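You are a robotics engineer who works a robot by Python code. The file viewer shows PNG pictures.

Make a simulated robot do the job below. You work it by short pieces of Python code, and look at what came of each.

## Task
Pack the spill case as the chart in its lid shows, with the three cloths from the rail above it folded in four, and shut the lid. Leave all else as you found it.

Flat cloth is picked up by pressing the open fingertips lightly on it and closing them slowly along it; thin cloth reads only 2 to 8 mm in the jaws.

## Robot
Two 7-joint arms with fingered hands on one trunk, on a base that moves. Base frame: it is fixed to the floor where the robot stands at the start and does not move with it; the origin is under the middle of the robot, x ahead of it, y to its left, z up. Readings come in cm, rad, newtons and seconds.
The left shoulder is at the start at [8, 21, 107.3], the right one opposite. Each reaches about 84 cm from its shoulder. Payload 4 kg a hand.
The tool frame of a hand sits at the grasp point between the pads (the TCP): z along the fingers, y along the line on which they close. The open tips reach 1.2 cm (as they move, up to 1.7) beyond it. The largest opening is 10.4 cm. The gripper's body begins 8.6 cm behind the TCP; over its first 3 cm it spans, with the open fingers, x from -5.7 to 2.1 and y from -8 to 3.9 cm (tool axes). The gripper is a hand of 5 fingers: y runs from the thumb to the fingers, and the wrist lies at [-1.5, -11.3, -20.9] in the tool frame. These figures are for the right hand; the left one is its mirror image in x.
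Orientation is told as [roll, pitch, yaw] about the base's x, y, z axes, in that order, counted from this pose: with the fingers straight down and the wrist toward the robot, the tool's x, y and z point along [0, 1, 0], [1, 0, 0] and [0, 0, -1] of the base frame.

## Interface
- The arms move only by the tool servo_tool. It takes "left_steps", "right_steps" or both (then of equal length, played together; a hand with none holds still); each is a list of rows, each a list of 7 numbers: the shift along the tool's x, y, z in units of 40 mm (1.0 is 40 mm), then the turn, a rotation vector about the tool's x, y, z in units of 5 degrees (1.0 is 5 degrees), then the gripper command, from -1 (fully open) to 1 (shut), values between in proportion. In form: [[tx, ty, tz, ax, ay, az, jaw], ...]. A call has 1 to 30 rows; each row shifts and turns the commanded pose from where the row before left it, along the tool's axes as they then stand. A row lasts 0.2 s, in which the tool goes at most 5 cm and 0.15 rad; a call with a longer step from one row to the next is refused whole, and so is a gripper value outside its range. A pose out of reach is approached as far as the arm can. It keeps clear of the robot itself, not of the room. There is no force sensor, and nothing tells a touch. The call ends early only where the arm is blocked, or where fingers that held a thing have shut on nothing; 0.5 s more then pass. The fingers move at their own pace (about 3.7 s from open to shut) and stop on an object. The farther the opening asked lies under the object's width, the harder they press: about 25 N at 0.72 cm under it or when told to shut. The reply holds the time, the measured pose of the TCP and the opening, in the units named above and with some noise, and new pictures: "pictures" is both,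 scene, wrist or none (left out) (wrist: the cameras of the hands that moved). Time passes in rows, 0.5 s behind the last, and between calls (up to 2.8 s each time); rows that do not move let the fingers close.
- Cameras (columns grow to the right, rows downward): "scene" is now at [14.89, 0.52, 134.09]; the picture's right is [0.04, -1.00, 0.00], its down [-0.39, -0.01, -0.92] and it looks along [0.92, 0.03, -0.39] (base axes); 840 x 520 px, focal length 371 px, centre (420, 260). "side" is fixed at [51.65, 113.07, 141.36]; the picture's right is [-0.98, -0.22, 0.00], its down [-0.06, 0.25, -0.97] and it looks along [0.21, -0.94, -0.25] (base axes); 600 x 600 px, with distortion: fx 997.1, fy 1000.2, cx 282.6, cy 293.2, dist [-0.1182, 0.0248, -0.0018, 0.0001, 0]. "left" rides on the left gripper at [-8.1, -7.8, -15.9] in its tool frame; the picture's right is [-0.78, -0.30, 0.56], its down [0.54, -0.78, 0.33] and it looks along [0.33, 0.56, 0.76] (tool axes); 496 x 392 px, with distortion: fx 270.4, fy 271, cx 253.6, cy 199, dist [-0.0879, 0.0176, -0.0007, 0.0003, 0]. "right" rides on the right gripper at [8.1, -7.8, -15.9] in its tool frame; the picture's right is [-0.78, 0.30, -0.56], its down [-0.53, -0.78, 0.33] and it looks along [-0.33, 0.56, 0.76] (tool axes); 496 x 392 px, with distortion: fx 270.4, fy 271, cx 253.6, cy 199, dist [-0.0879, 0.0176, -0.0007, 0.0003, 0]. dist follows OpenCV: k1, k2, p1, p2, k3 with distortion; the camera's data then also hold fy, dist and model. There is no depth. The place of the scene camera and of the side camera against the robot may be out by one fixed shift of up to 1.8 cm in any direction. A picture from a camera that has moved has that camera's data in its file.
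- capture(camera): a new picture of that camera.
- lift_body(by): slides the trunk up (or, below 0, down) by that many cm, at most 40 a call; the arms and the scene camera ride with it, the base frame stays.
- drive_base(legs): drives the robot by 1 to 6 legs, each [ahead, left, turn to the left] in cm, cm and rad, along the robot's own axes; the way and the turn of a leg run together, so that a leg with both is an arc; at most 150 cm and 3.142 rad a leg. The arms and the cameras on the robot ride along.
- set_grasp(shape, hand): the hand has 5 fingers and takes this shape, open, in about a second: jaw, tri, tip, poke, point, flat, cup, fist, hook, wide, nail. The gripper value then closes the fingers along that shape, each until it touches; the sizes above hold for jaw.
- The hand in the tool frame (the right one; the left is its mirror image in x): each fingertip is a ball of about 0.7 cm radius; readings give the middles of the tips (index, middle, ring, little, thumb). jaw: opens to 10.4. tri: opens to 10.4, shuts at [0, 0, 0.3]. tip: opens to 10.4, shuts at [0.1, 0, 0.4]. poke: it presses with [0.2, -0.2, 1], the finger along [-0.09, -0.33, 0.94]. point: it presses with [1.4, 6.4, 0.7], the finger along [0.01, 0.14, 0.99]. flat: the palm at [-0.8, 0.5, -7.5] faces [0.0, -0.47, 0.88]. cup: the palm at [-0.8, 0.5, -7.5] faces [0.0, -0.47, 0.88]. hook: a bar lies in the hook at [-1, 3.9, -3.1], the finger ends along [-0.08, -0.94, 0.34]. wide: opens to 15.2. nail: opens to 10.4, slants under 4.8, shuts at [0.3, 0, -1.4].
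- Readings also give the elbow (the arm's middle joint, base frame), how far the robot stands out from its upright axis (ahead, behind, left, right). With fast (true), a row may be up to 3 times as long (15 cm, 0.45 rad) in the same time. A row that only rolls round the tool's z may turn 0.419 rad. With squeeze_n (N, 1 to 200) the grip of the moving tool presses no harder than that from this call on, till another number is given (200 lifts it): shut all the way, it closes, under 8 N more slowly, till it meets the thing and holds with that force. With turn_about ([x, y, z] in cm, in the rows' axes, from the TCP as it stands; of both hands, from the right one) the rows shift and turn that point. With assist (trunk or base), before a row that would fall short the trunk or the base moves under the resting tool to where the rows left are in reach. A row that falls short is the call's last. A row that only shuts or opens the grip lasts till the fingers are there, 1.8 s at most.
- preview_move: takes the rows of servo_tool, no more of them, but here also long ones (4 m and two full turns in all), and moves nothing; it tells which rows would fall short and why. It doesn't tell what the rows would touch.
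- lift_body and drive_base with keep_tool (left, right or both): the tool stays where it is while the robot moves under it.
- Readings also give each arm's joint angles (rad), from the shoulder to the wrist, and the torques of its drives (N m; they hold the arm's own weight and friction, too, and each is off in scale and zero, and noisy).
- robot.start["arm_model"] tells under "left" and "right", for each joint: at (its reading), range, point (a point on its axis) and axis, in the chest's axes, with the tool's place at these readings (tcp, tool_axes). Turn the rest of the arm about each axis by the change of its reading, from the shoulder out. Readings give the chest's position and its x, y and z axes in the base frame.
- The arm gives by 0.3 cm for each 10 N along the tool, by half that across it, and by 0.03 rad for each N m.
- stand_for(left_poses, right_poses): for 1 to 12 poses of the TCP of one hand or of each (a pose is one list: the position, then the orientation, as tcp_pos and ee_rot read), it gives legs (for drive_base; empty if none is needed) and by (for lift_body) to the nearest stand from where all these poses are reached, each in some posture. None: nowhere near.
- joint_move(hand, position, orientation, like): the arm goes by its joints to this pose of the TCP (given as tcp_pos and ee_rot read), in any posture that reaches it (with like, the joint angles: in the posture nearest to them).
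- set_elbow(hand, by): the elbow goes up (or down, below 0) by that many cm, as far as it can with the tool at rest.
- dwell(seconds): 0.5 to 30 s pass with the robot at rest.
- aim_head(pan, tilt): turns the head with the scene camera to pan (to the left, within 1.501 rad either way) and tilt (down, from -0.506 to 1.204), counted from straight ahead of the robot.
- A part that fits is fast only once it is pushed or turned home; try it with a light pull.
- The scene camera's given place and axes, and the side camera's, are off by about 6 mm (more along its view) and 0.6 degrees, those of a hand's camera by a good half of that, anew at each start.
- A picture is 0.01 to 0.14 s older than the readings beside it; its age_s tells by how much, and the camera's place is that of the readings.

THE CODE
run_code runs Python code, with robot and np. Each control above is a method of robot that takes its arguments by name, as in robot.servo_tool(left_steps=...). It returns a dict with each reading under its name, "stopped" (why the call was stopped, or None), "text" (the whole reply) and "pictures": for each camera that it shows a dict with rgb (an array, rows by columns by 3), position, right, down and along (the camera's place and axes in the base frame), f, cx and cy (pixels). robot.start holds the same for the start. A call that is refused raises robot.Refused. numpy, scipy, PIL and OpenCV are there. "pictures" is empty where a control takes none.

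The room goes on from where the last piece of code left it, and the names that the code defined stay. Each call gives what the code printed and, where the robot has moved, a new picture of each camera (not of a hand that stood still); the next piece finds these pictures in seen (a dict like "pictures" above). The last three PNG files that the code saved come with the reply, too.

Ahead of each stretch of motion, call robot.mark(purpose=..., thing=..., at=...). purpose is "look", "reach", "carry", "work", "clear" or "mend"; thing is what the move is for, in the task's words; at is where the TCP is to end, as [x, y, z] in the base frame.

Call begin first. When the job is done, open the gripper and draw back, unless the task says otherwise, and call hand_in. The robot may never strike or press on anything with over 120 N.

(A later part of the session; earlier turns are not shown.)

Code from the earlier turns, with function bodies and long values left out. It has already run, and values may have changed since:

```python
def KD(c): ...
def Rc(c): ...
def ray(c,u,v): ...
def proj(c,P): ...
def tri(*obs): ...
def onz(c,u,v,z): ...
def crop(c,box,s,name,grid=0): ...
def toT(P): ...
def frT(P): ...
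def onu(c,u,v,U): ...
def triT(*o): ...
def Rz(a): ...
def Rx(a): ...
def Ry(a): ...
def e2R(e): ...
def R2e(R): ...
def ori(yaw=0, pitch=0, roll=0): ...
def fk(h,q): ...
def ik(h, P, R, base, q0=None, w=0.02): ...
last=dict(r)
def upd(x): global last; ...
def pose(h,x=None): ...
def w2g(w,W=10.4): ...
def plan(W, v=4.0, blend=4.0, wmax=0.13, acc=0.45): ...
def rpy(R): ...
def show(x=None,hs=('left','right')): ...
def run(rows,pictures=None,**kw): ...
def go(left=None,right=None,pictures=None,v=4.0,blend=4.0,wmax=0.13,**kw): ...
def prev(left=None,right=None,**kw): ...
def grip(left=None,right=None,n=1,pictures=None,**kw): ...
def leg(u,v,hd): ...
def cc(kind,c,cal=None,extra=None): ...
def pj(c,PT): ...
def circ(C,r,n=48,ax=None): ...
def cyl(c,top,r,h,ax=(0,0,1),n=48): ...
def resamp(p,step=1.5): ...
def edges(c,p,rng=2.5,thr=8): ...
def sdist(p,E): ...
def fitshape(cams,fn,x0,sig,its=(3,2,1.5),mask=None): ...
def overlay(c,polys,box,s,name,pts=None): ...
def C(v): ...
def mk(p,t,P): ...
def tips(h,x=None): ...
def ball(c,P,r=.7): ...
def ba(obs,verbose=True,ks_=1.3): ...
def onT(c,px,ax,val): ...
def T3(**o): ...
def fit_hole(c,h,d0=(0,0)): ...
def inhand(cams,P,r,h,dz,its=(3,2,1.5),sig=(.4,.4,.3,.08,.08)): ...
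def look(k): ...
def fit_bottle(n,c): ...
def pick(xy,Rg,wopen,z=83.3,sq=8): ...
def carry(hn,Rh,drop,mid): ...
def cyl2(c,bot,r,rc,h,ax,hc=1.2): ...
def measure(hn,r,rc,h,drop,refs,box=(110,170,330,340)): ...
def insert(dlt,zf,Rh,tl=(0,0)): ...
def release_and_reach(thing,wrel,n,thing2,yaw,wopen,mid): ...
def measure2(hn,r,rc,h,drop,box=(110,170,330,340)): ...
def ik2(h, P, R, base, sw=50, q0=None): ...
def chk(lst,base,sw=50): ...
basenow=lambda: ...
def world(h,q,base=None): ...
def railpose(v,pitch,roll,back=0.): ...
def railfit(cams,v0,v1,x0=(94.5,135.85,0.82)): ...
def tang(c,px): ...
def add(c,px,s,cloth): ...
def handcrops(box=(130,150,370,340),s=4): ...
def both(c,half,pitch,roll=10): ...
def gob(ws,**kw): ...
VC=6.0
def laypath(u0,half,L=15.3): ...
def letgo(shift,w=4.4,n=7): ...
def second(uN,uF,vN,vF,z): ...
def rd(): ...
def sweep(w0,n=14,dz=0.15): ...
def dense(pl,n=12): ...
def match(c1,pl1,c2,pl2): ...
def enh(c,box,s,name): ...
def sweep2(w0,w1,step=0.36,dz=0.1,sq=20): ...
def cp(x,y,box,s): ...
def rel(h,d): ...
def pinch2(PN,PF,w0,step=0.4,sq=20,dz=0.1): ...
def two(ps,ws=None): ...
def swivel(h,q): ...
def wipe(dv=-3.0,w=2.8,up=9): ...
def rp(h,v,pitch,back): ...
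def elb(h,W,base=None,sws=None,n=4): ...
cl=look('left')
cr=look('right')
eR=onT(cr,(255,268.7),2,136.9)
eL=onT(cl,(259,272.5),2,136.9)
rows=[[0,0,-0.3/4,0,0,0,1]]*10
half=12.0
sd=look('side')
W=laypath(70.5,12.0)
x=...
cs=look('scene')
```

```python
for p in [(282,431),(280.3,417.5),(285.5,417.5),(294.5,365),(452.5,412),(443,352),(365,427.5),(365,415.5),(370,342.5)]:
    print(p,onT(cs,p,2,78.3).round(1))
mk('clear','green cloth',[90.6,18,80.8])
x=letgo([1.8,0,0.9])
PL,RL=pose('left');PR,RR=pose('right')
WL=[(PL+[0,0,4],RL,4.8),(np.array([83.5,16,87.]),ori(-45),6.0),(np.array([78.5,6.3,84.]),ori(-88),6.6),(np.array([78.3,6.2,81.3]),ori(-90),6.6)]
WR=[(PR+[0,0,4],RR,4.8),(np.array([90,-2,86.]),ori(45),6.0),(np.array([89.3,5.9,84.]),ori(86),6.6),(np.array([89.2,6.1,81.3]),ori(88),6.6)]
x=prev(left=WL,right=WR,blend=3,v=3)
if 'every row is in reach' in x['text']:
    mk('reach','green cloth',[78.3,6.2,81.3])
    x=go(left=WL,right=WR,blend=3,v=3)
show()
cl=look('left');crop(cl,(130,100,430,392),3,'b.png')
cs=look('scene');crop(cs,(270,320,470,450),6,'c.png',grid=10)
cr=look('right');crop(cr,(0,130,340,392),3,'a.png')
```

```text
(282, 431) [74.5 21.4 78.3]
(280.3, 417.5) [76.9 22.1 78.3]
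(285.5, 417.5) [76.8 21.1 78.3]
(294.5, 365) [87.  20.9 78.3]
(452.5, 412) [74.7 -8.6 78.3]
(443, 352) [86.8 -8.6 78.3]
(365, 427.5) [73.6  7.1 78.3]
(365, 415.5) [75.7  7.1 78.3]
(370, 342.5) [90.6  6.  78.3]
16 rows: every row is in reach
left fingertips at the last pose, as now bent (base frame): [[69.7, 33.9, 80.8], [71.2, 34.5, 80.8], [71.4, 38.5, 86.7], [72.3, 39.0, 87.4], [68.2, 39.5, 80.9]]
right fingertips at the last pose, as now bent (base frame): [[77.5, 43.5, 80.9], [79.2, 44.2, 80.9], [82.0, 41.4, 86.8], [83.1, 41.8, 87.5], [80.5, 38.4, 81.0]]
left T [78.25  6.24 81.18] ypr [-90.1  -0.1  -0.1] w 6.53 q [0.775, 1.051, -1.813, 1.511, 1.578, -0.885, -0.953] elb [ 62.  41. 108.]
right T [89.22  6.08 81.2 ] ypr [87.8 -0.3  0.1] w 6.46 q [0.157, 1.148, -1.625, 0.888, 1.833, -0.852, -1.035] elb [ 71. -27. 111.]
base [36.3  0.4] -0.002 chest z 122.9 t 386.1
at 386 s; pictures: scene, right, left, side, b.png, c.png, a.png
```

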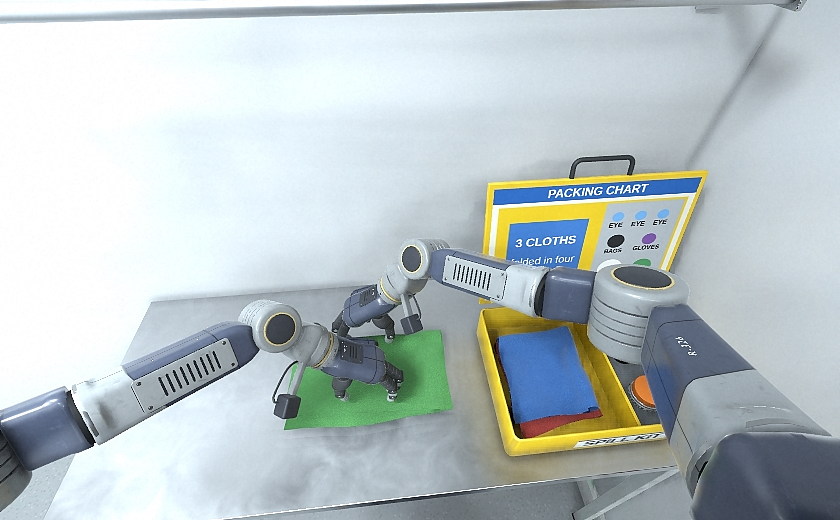

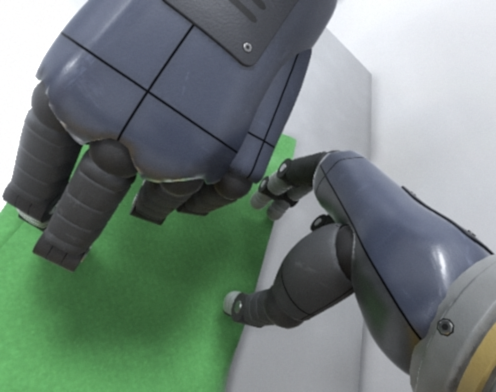

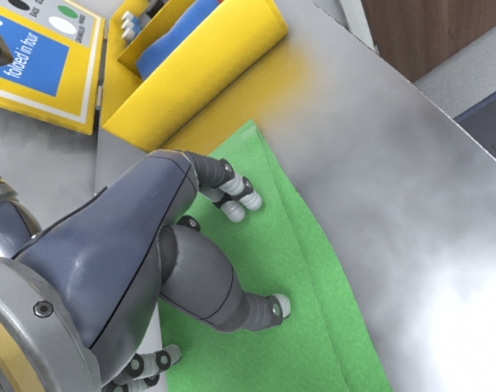

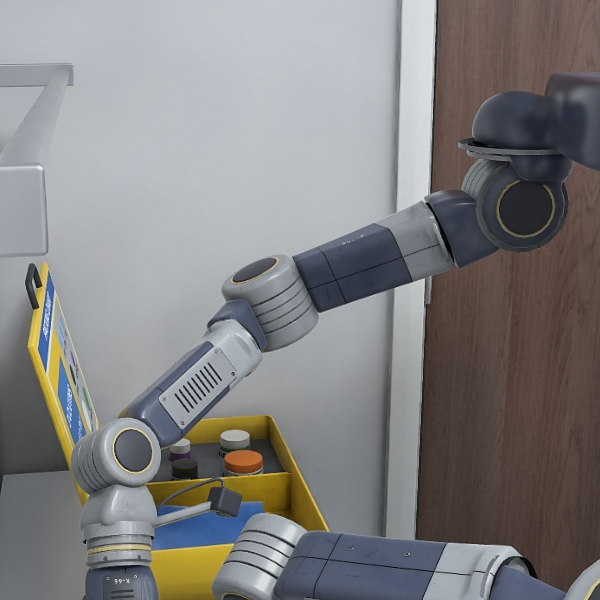

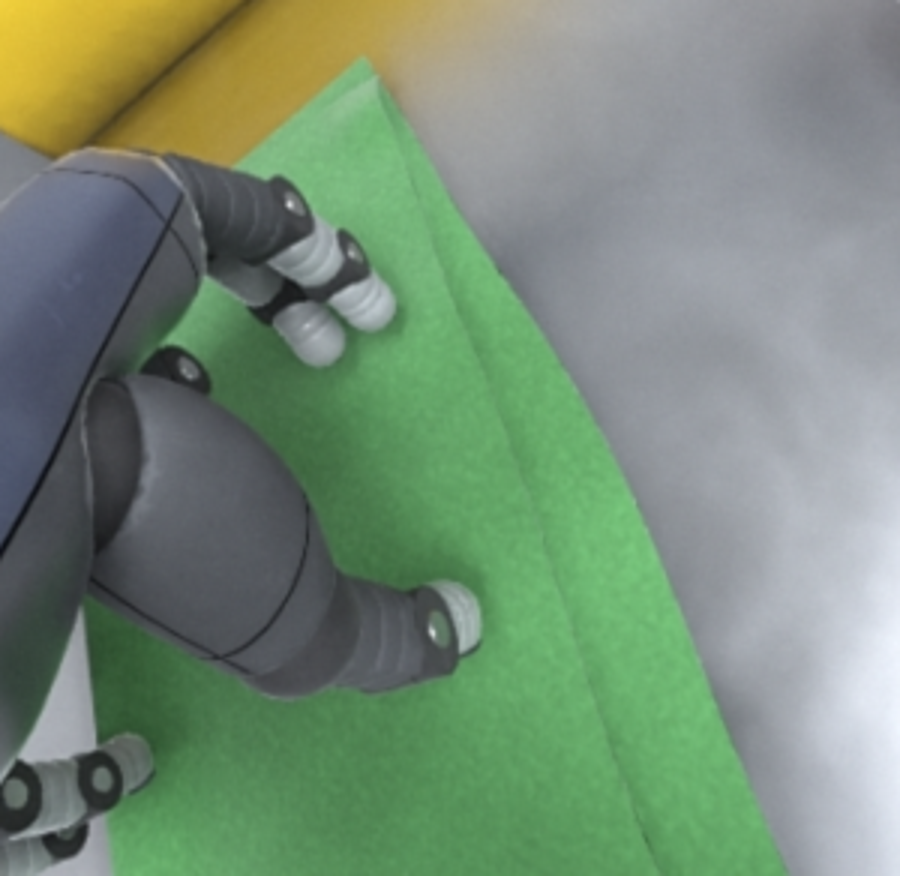

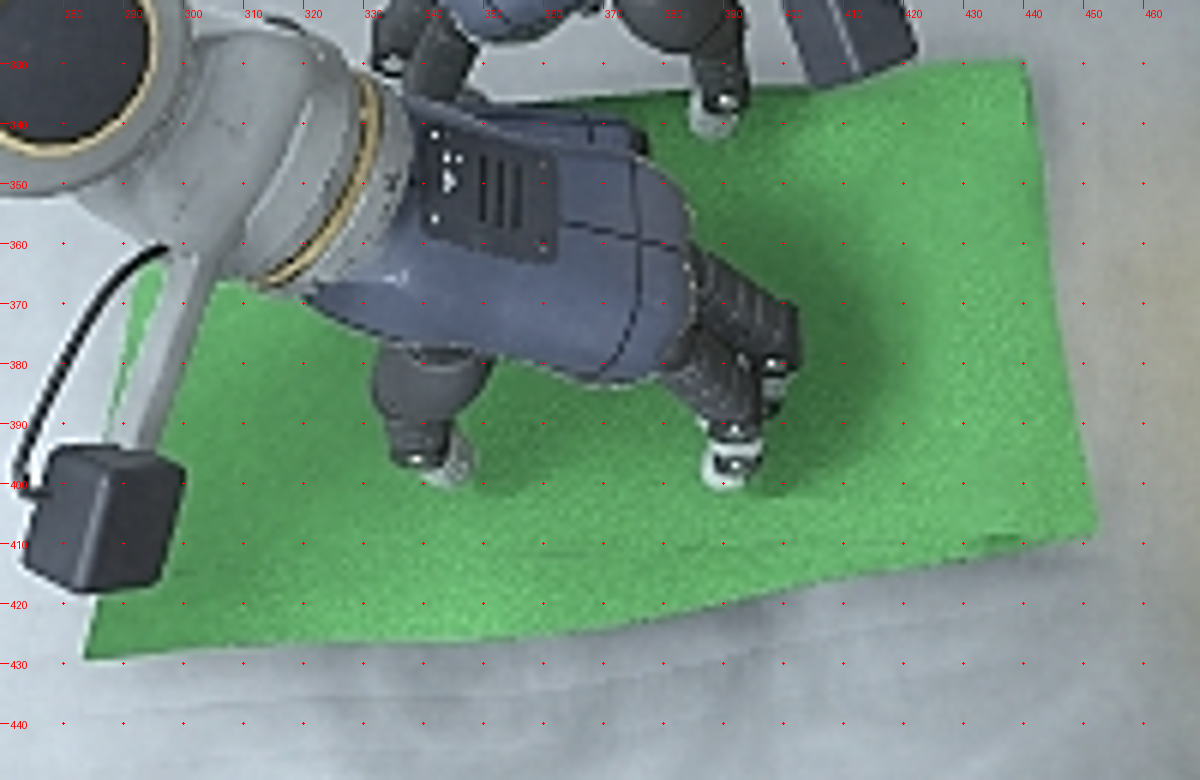

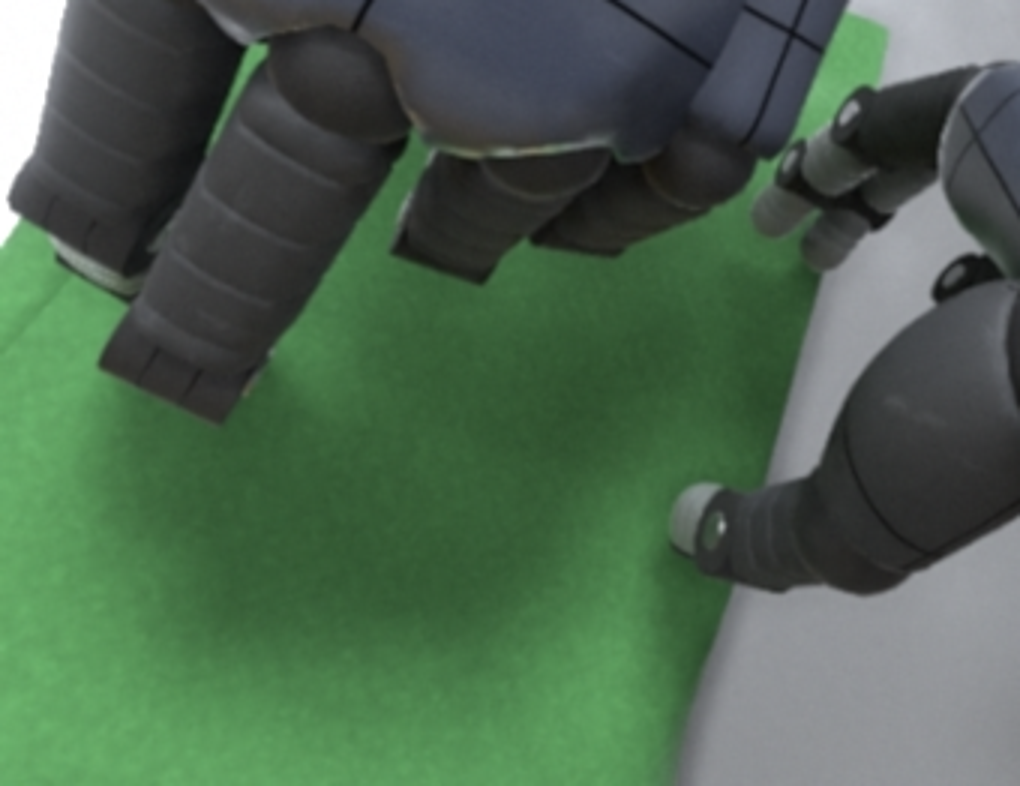

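```python
for p in [(440.3,329.3),(370,335.7),(452.3,408.3),(365,411),(365,425),(292,366)]:
    print(p,onT(cs,p,2,78.3).round(1))
for p in [(223,390),(247,320),(266,250),(296,141)]:
    print('r',p,onT(cr,p,2,78.3).round(1))
mk('work','green cloth',[78.3,6.7,79.1])
x=pinch2([78.35,6.7,79.02],[89.2,6.3,79.02],6.6)
show();print(x['left_fingertips'],x['right_fingertips'])
cl=look('left');crop(cl,(130,100,430,392),3,'b.png')
cs=look('scene');crop(cs,(270,320,470,450),6,'c.png',grid=10)
cr=look('right');crop(cr,(0,130,340,392),3,'a.png')
```

```text
(440.3, 329.3) [92.2 -8.8 78.3]
(370, 335.7) [92.1  6.  78.3]
(452.3, 408.3) [75.3 -8.6 78.3]
(365, 411) [76.5  7.1 78.3]
(365, 425) [74.   7.1 78.3]
(292, 366) [86.8 21.3 78.3]
r (223, 390) [91.6 -2.9 78.3]
r (247, 320) [91.9  2.  78.3]
r (266, 250) [92.   8.  78.3]
r (296, 141) [92.2 22.1 78.3]
left T [78.49  6.58 79.27] ypr [-89.9   0.2   0.1] w 0.86 q [0.778, 1.005, -1.82, 1.45, 1.58, -0.869, -1.019] elb [ 61.  41. 107.]
right T [89.19  6.41 79.22] ypr [87.7 -0.   0.1] w 0.9 q [0.119, 1.114, -1.627, 0.813, 1.869, -0.826, -1.1] elb [ 71. -26. 110.]
base [36.3  0.4] -0.002 chest z 122.99 t 395.8
[[-0.69, 0.92, 0.35], [0.74, 0.99, 0.27], [2.46, -0.38, -6.51], [3.65, -0.6, -7.06], [0.04, -0.62, 0.12]] [[0.97, 1.11, 0.36], [-0.79, 1.08, 0.27], [-2.46, -0.48, -6.53], [-3.67, -0.6, -7.03], [-0.17, -0.42, -0.01]]
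at 396 s; pictures: scene, right, left, side, b.png, c.png, a.png
```

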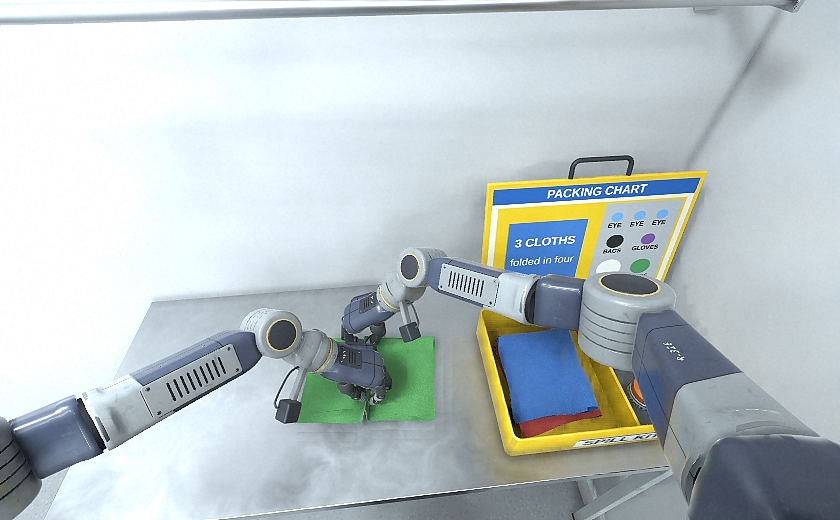

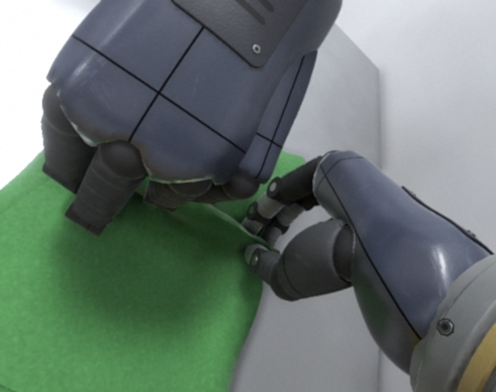

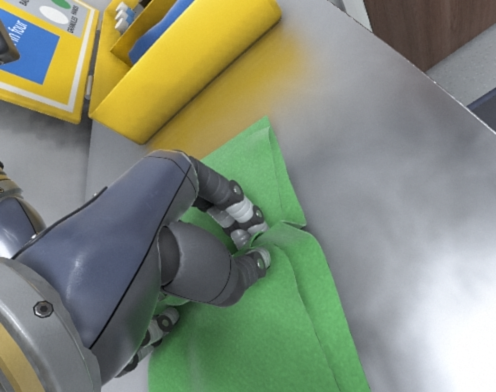

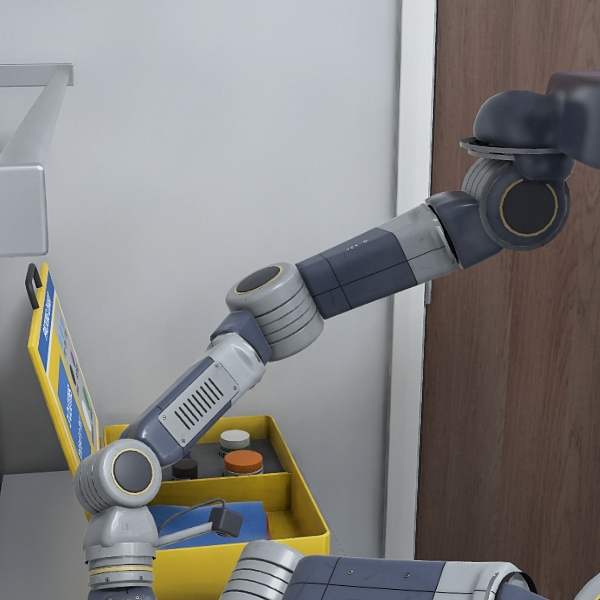

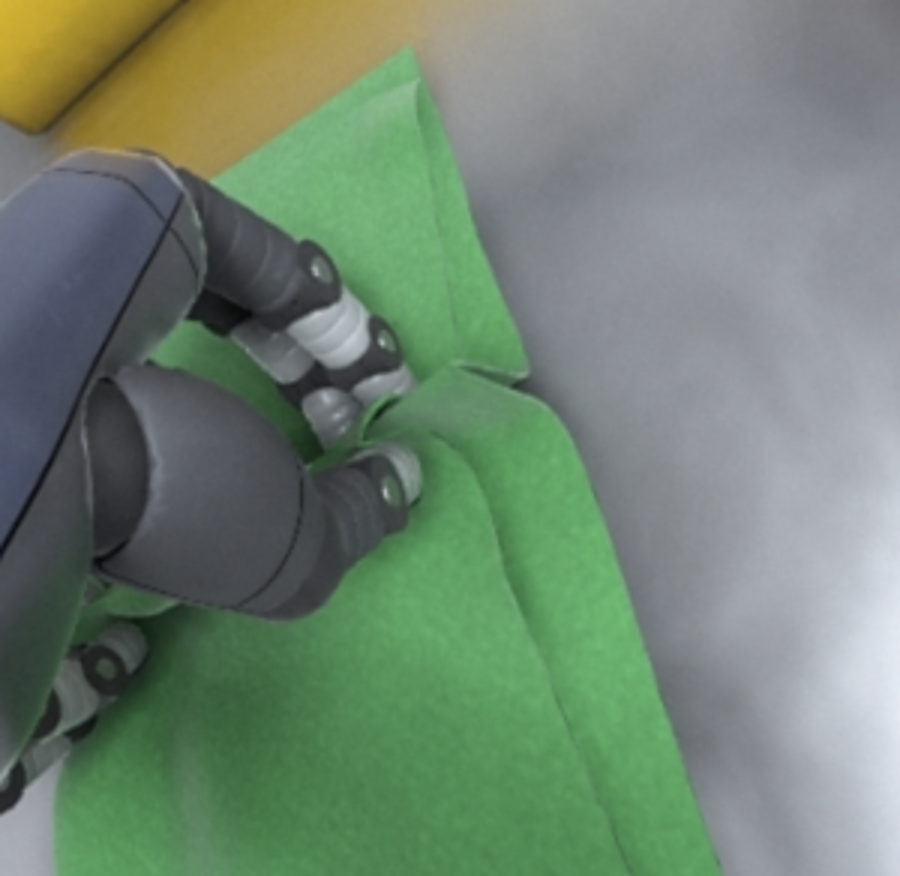

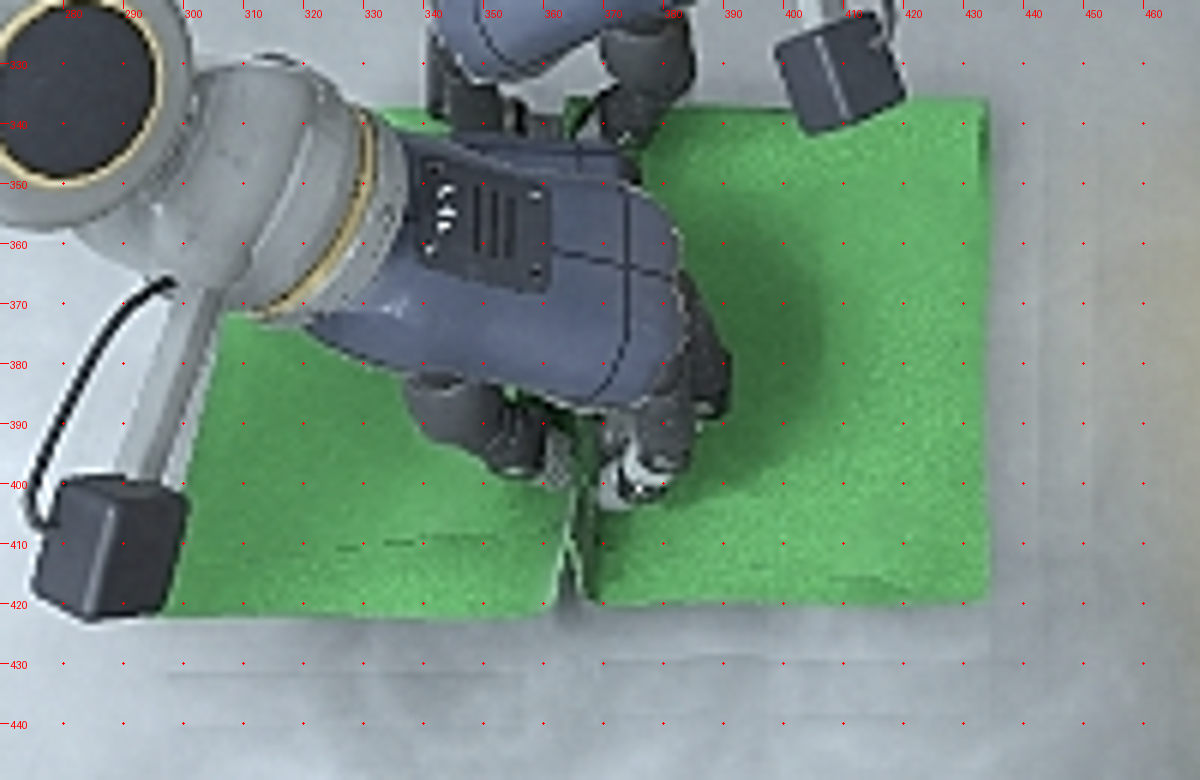

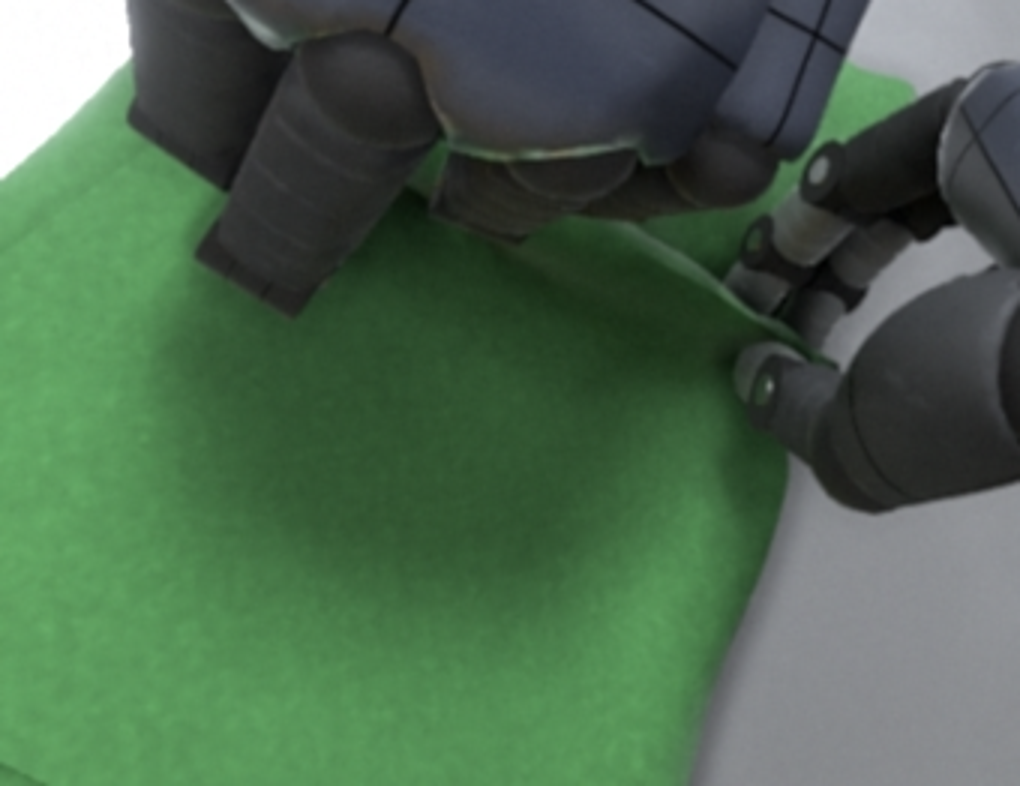

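```python
for p in [(434.5,419.5),(434.3,395),(434,336),(300.5,400),(306,375),(296.5,421)]:
    print(p,onT(cs,p,2,78.3).round(1))
print(onT(cr,(304,158),2,78.3).round(1))
mk('work','green cloth',[77.5,6.6,86])
PL,RL=pose('left');PR,RR=pose('right');D=PR-PL
x=go(**two([PL+[-0.8,0,7]]),v=1.2)
show()
cl=look('left');crop(cl,(130,100,430,392),3,'b.png')
cs=look('scene');crop(cs,(270,320,470,450),6,'c.png',grid=10)
cr=look('right');crop(cr,(0,130,340,392),3,'a.png')
```

```text
(434.5, 419.5) [73.6 -5.2 78.3]
(434.3, 395) [78.1 -5.7 78.3]
(434, 336) [90.7 -7.3 78.3]
(300.5, 400) [79.7 18.8 78.3]
(306, 375) [84.6 18.4 78.3]
(296.5, 421) [75.9 19.1 78.3]
[92.4 18.7 78.3]
left T [77.65  6.66 85.9 ] ypr [-90.1  -0.   -0.1] w 0.77 q [0.812, 1.134, -1.765, 1.634, 1.593, -0.946, -0.859] elb [ 62.  42. 110.]
right T [88.36  6.4  85.85] ypr [87.8 -0.3  0. ] w 0.86 q [0.208, 1.246, -1.656, 1.038, 1.827, -0.867, -0.897] elb [ 72. -29. 114.]
base [36.3  0.4] -0.002 chest z 122.87 t 398.1
at 398 s; pictures: scene, right, left, side, b.png, c.png, a.png
```

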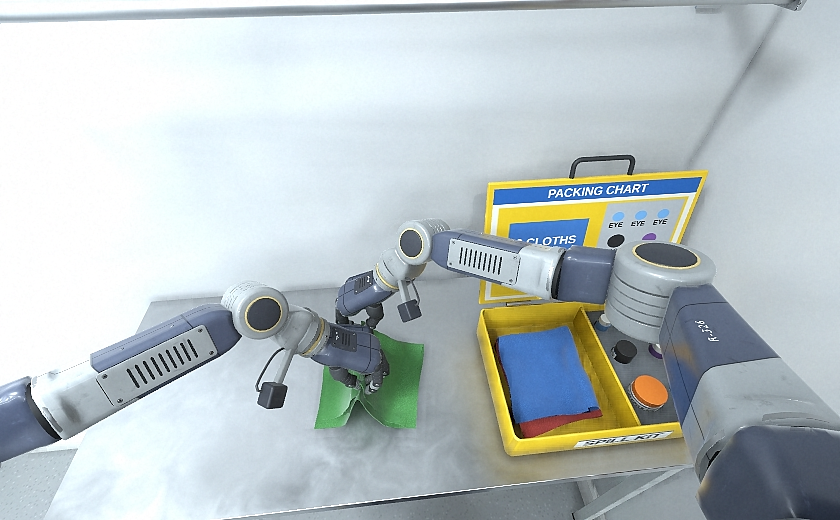

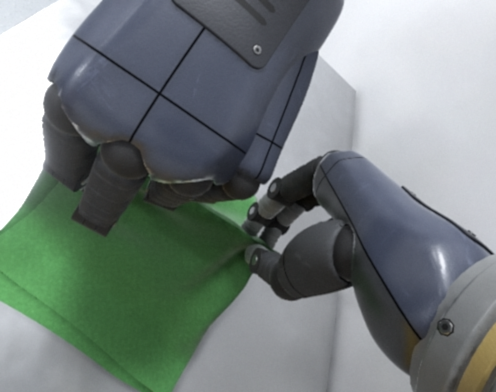

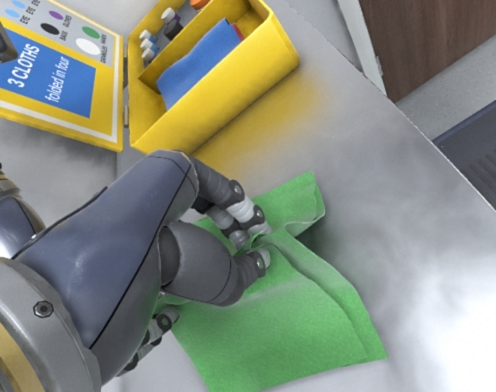

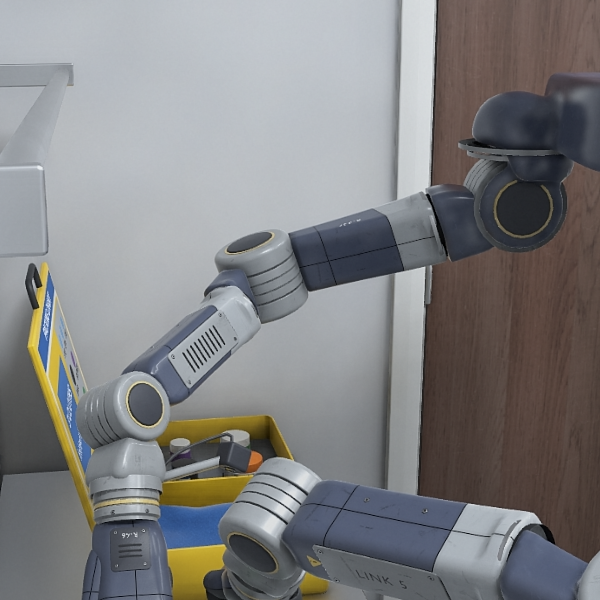

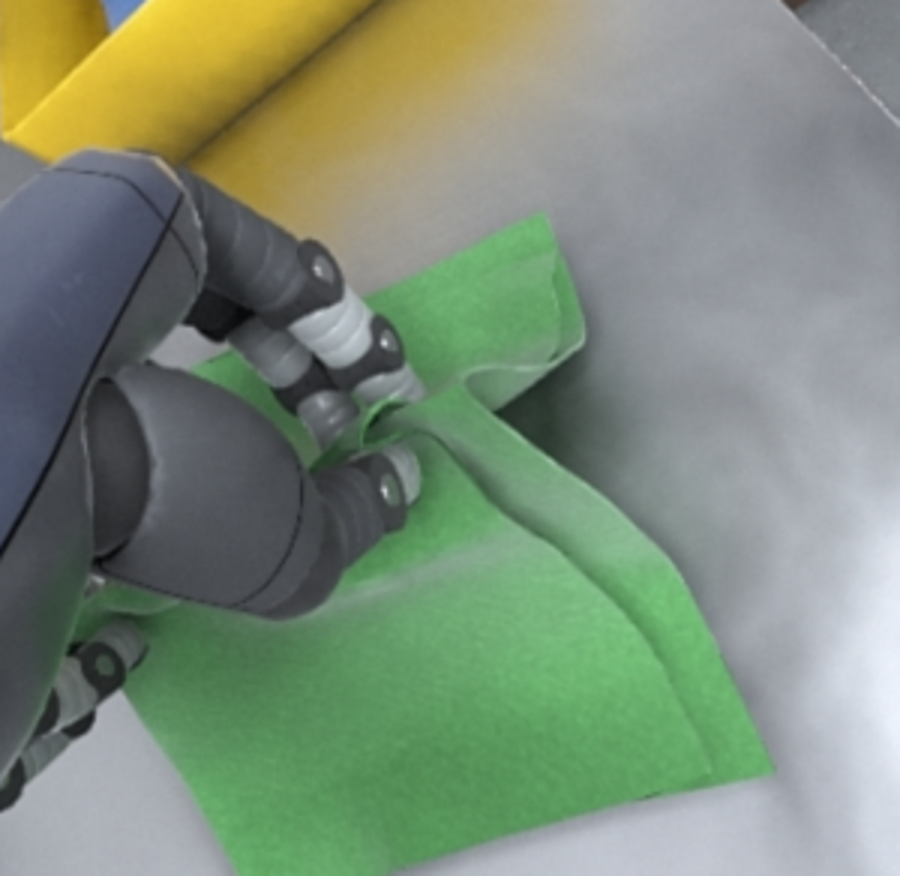

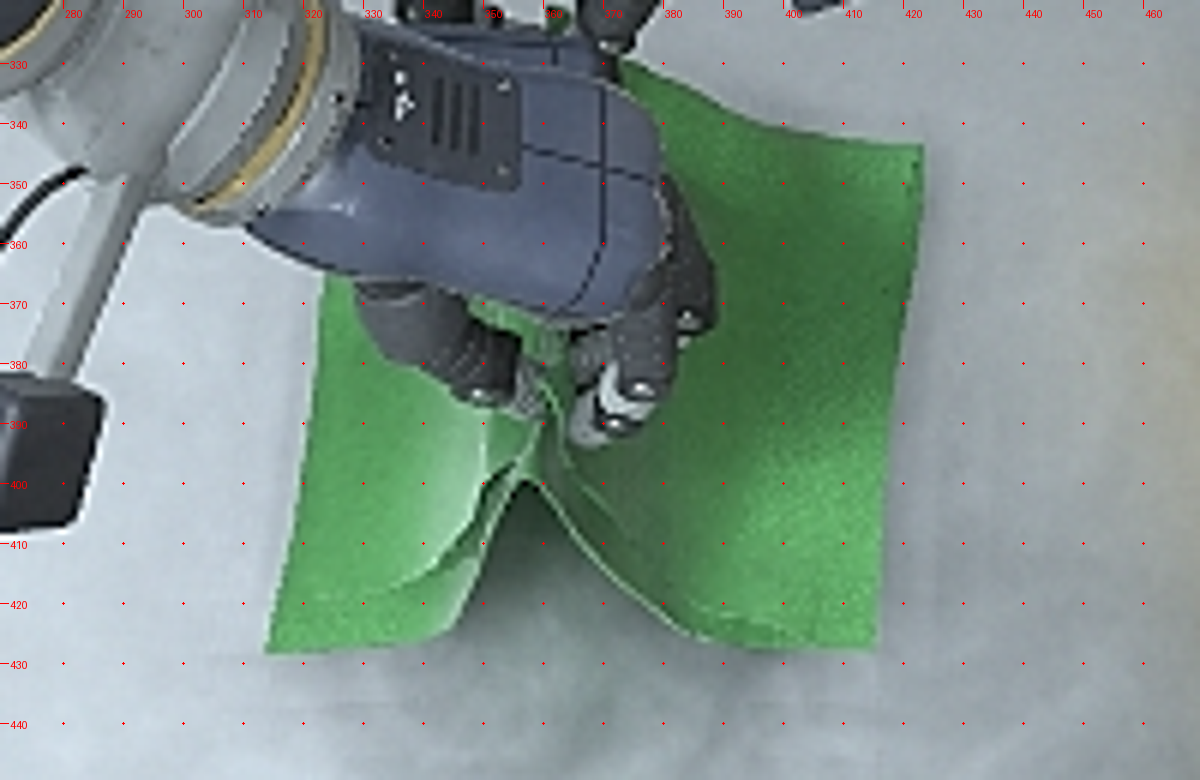

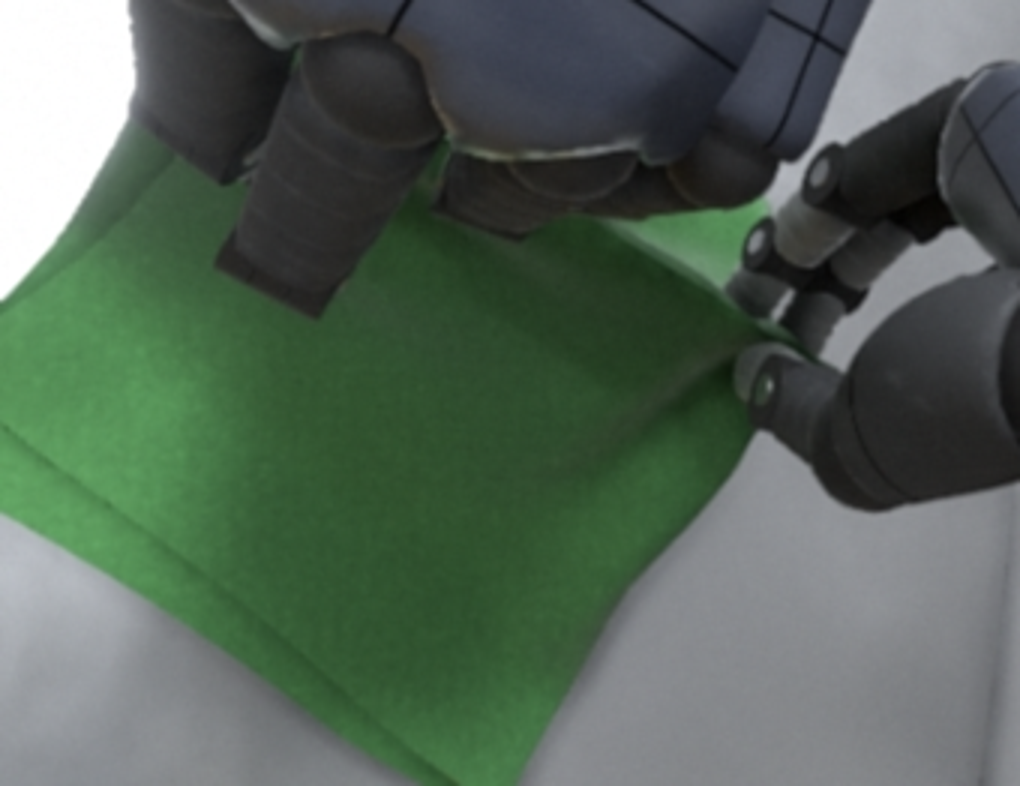

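```python
sd=look('side')
print('blue fold top',onT(sd,(250,502),1,-33).round(1),onT(sd,(160,505),1,-32.5).round(1))
W=two([[76,6,94],[74.7,-5,96],[74.7,-17,93.7],[74.7,-25,90],[74.7,-29,86.4],[74.7,-31.5,84.2]])
elb('right',W['right'],n=1)
x=prev(**W,v=[1.6,2.2,2.2,1.6,1.2,1.0],blend=3)
if 'every row is in reach' in x['text']:
    mk('carry','green cloth',[74.7,-31.5,84.2])
    x=go(**W,v=[1.6,2.2,2.2,1.6,1.2,1.0],blend=3)
show()
cl=look('left');crop(cl,(130,100,470,392),3,'b.png')
cs=look('scene');crop(cs,(470,290,670,470),6,'c.png',grid=10)
sd=look('side');crop(sd,(80,400,360,600),4,'a.png')
```

```text
blue fold top [ 73. -33.  82.] [ 84.7 -32.5  82.9]
right sw 85 elbow v ['-30.8', '-39.4', '-44.6', '-46.0', '-45.8', '-45.5']
right sw 90 elbow v ['-30.8', '-39.5', '-44.8', '-46.2', '-46.1', '-45.8']
30 rows: every row is in reach
left fingertips at the last pose, as now bent (base frame): [[80.7, -0.3, 83.8], [82.2, 0.4, 83.8], [83.1, 2.3, 90.7], [84.2, 2.9, 91.2], [80.9, 1.5, 84.0]]
right fingertips at the last pose, as now bent (base frame): [[89.8, 5.7, 83.8], [91.5, 6.2, 83.8], [93.5, 5.4, 90.6], [94.7, 5.7, 91.1], [91.3, 4.7, 84.1]]
left T [ 74.71 -31.51  84.11] ypr [-90.1   0.4   0.2] w 0.77 q [-0.538, 1.176, -1.468, 0.716, 1.497, -0.724, -0.443] elb [ 69.   9. 111.]
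right T [ 85.46 -31.76  84.11] ypr [87.8  0.3  0. ] w 0.86 q [1.023, 1.199, -1.642, 0.998, 1.958, -1.328, -1.681] elb [ 57. -46. 112.]
base [36.3  0.4] -0.002 chest z 123.0 t 405.3
at 405 s; pictures: scene, right, left, side, b.png, c.png, a.png
```

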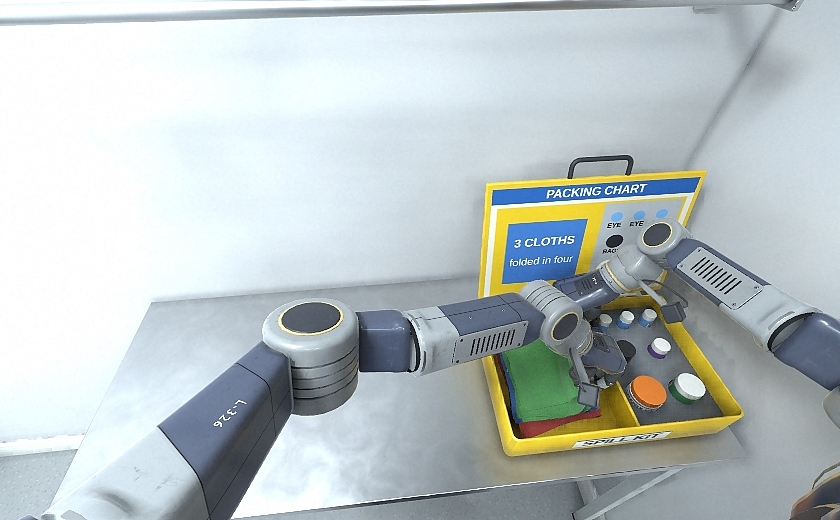

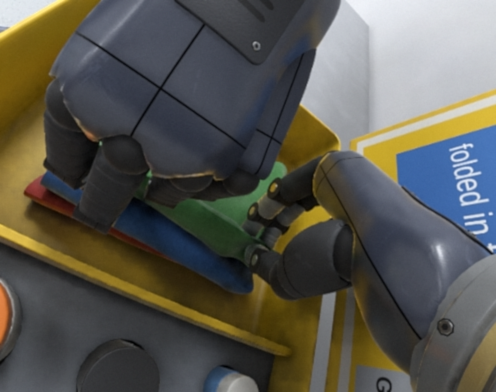

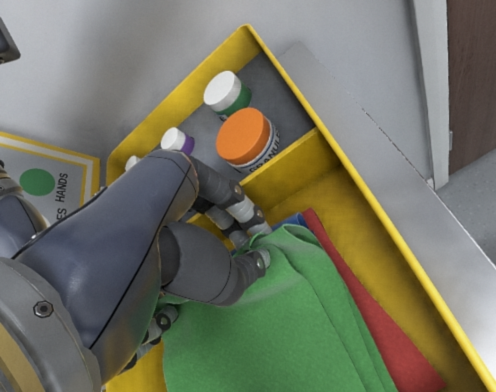

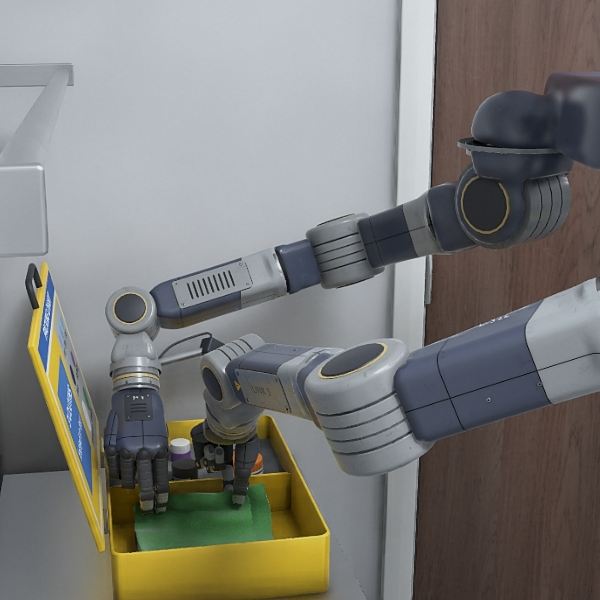

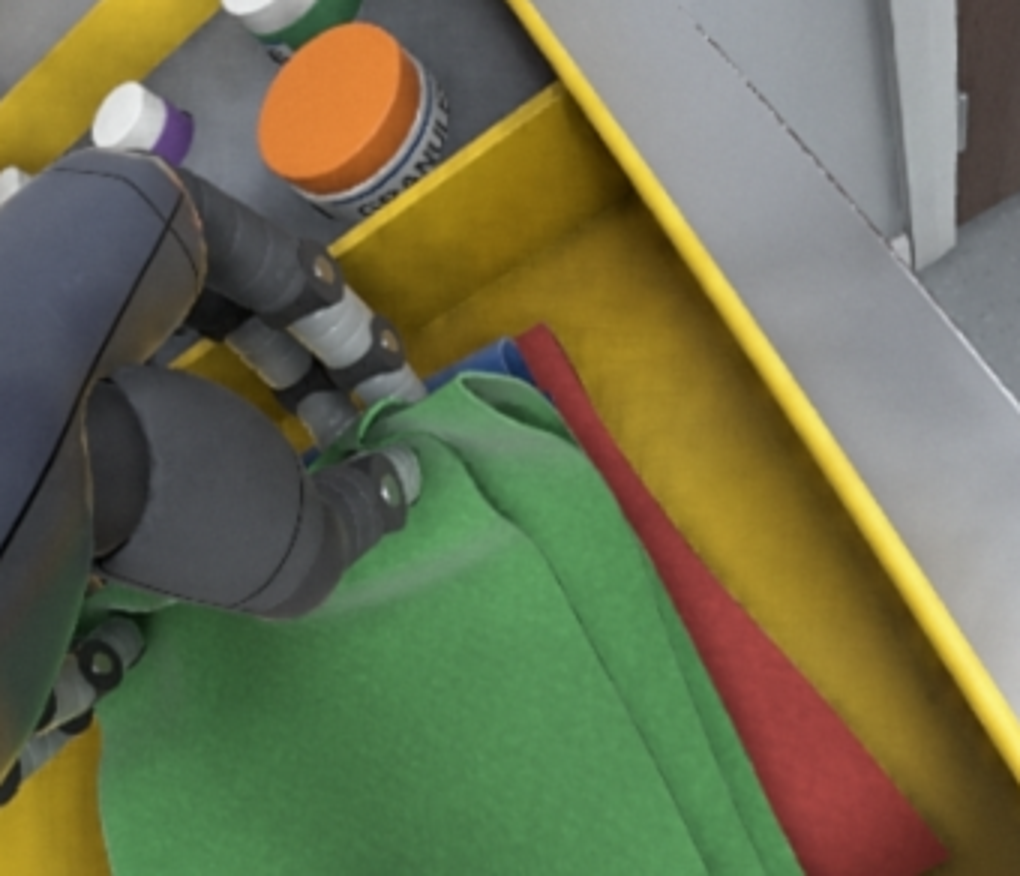

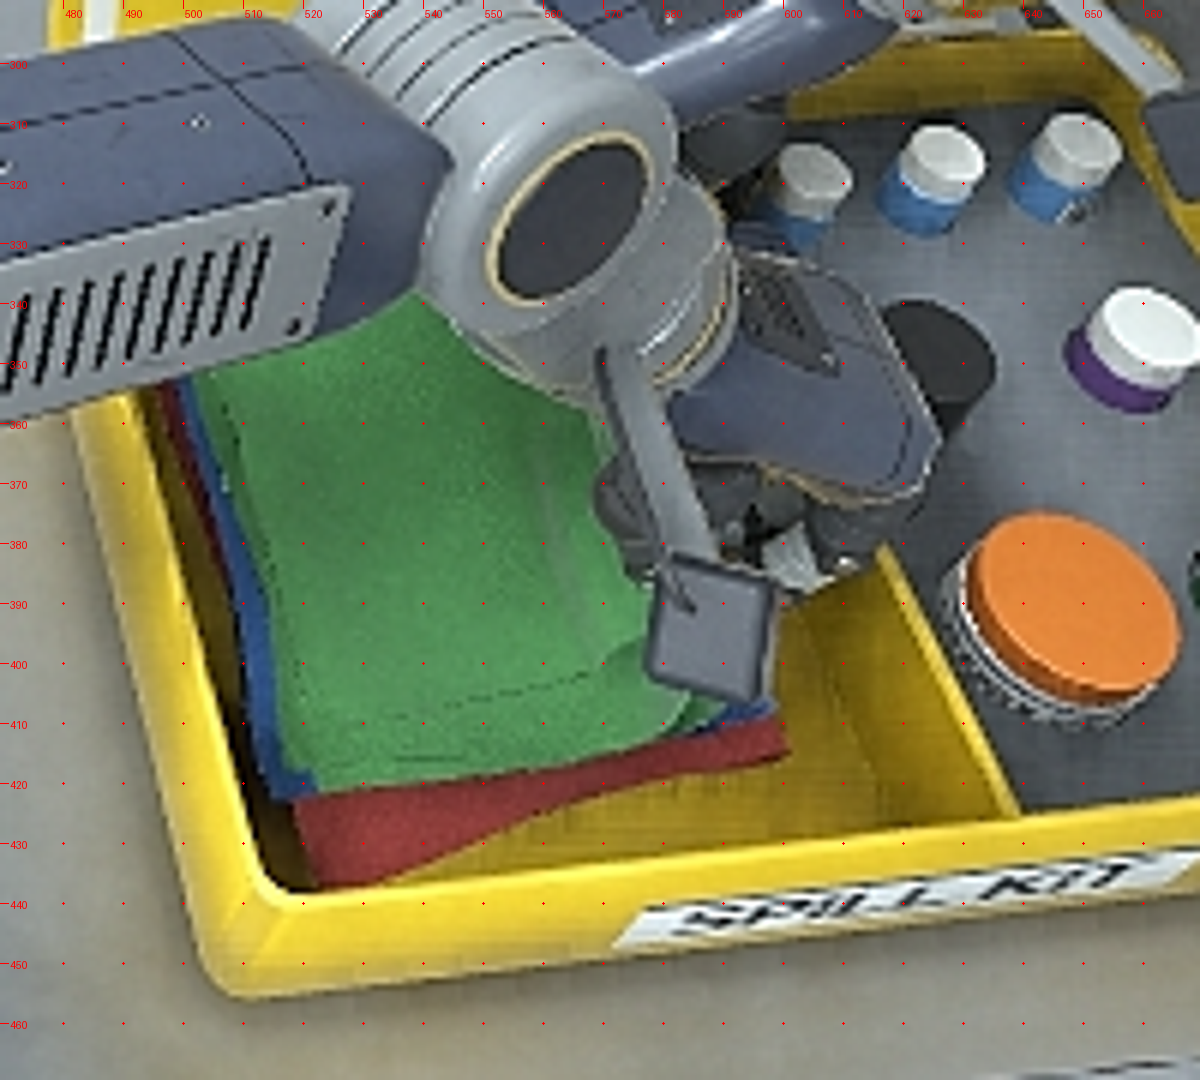

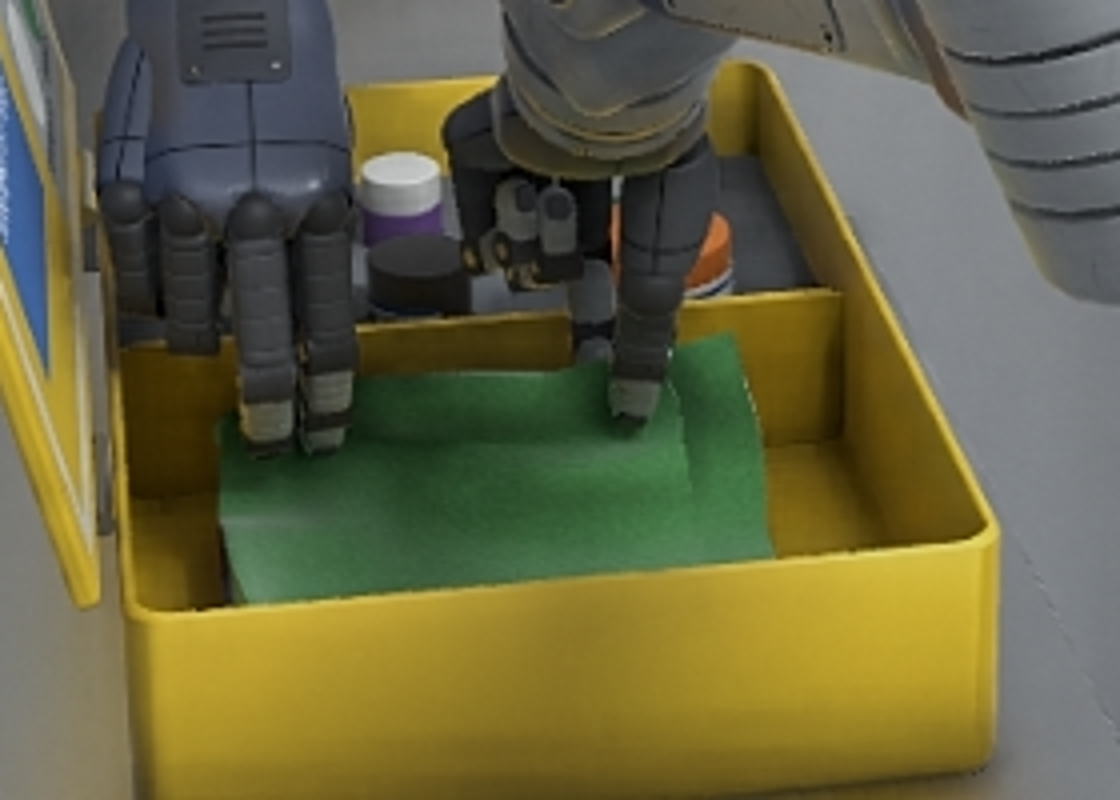

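```python
mk('clear','green cloth',[74.7,-32.6,91])
x=wipe(dv=-1.9,w=2.4,up=7)
show()
cl=look('left');crop(cl,(160,130,496,392),3,'b.png')
cs=look('scene');crop(cs,(470,290,670,470),6,'c.png',grid=10)
sd=look('side');crop(sd,(80,400,360,600),4,'a.png')
```

```text
left T [ 74.65 -32.72  91.11] ypr [-90.1   0.4   0.2] w 2.24 q [-0.524, 1.316, -1.489, 0.796, 1.531, -0.82, -0.337] elb [ 70.   8. 115.]
right T [ 85.47 -32.9   91.14] ypr [87.8  0.3  0. ] w 2.14 q [1.068, 1.333, -1.606, 1.091, 2.032, -1.412, -1.595] elb [ 57. -47. 116.]
base [36.3  0.4] -0.002 chest z 122.95 t 408.2
at 408 s; pictures: scene, right, left, side, b.png, c.png, a.png
```

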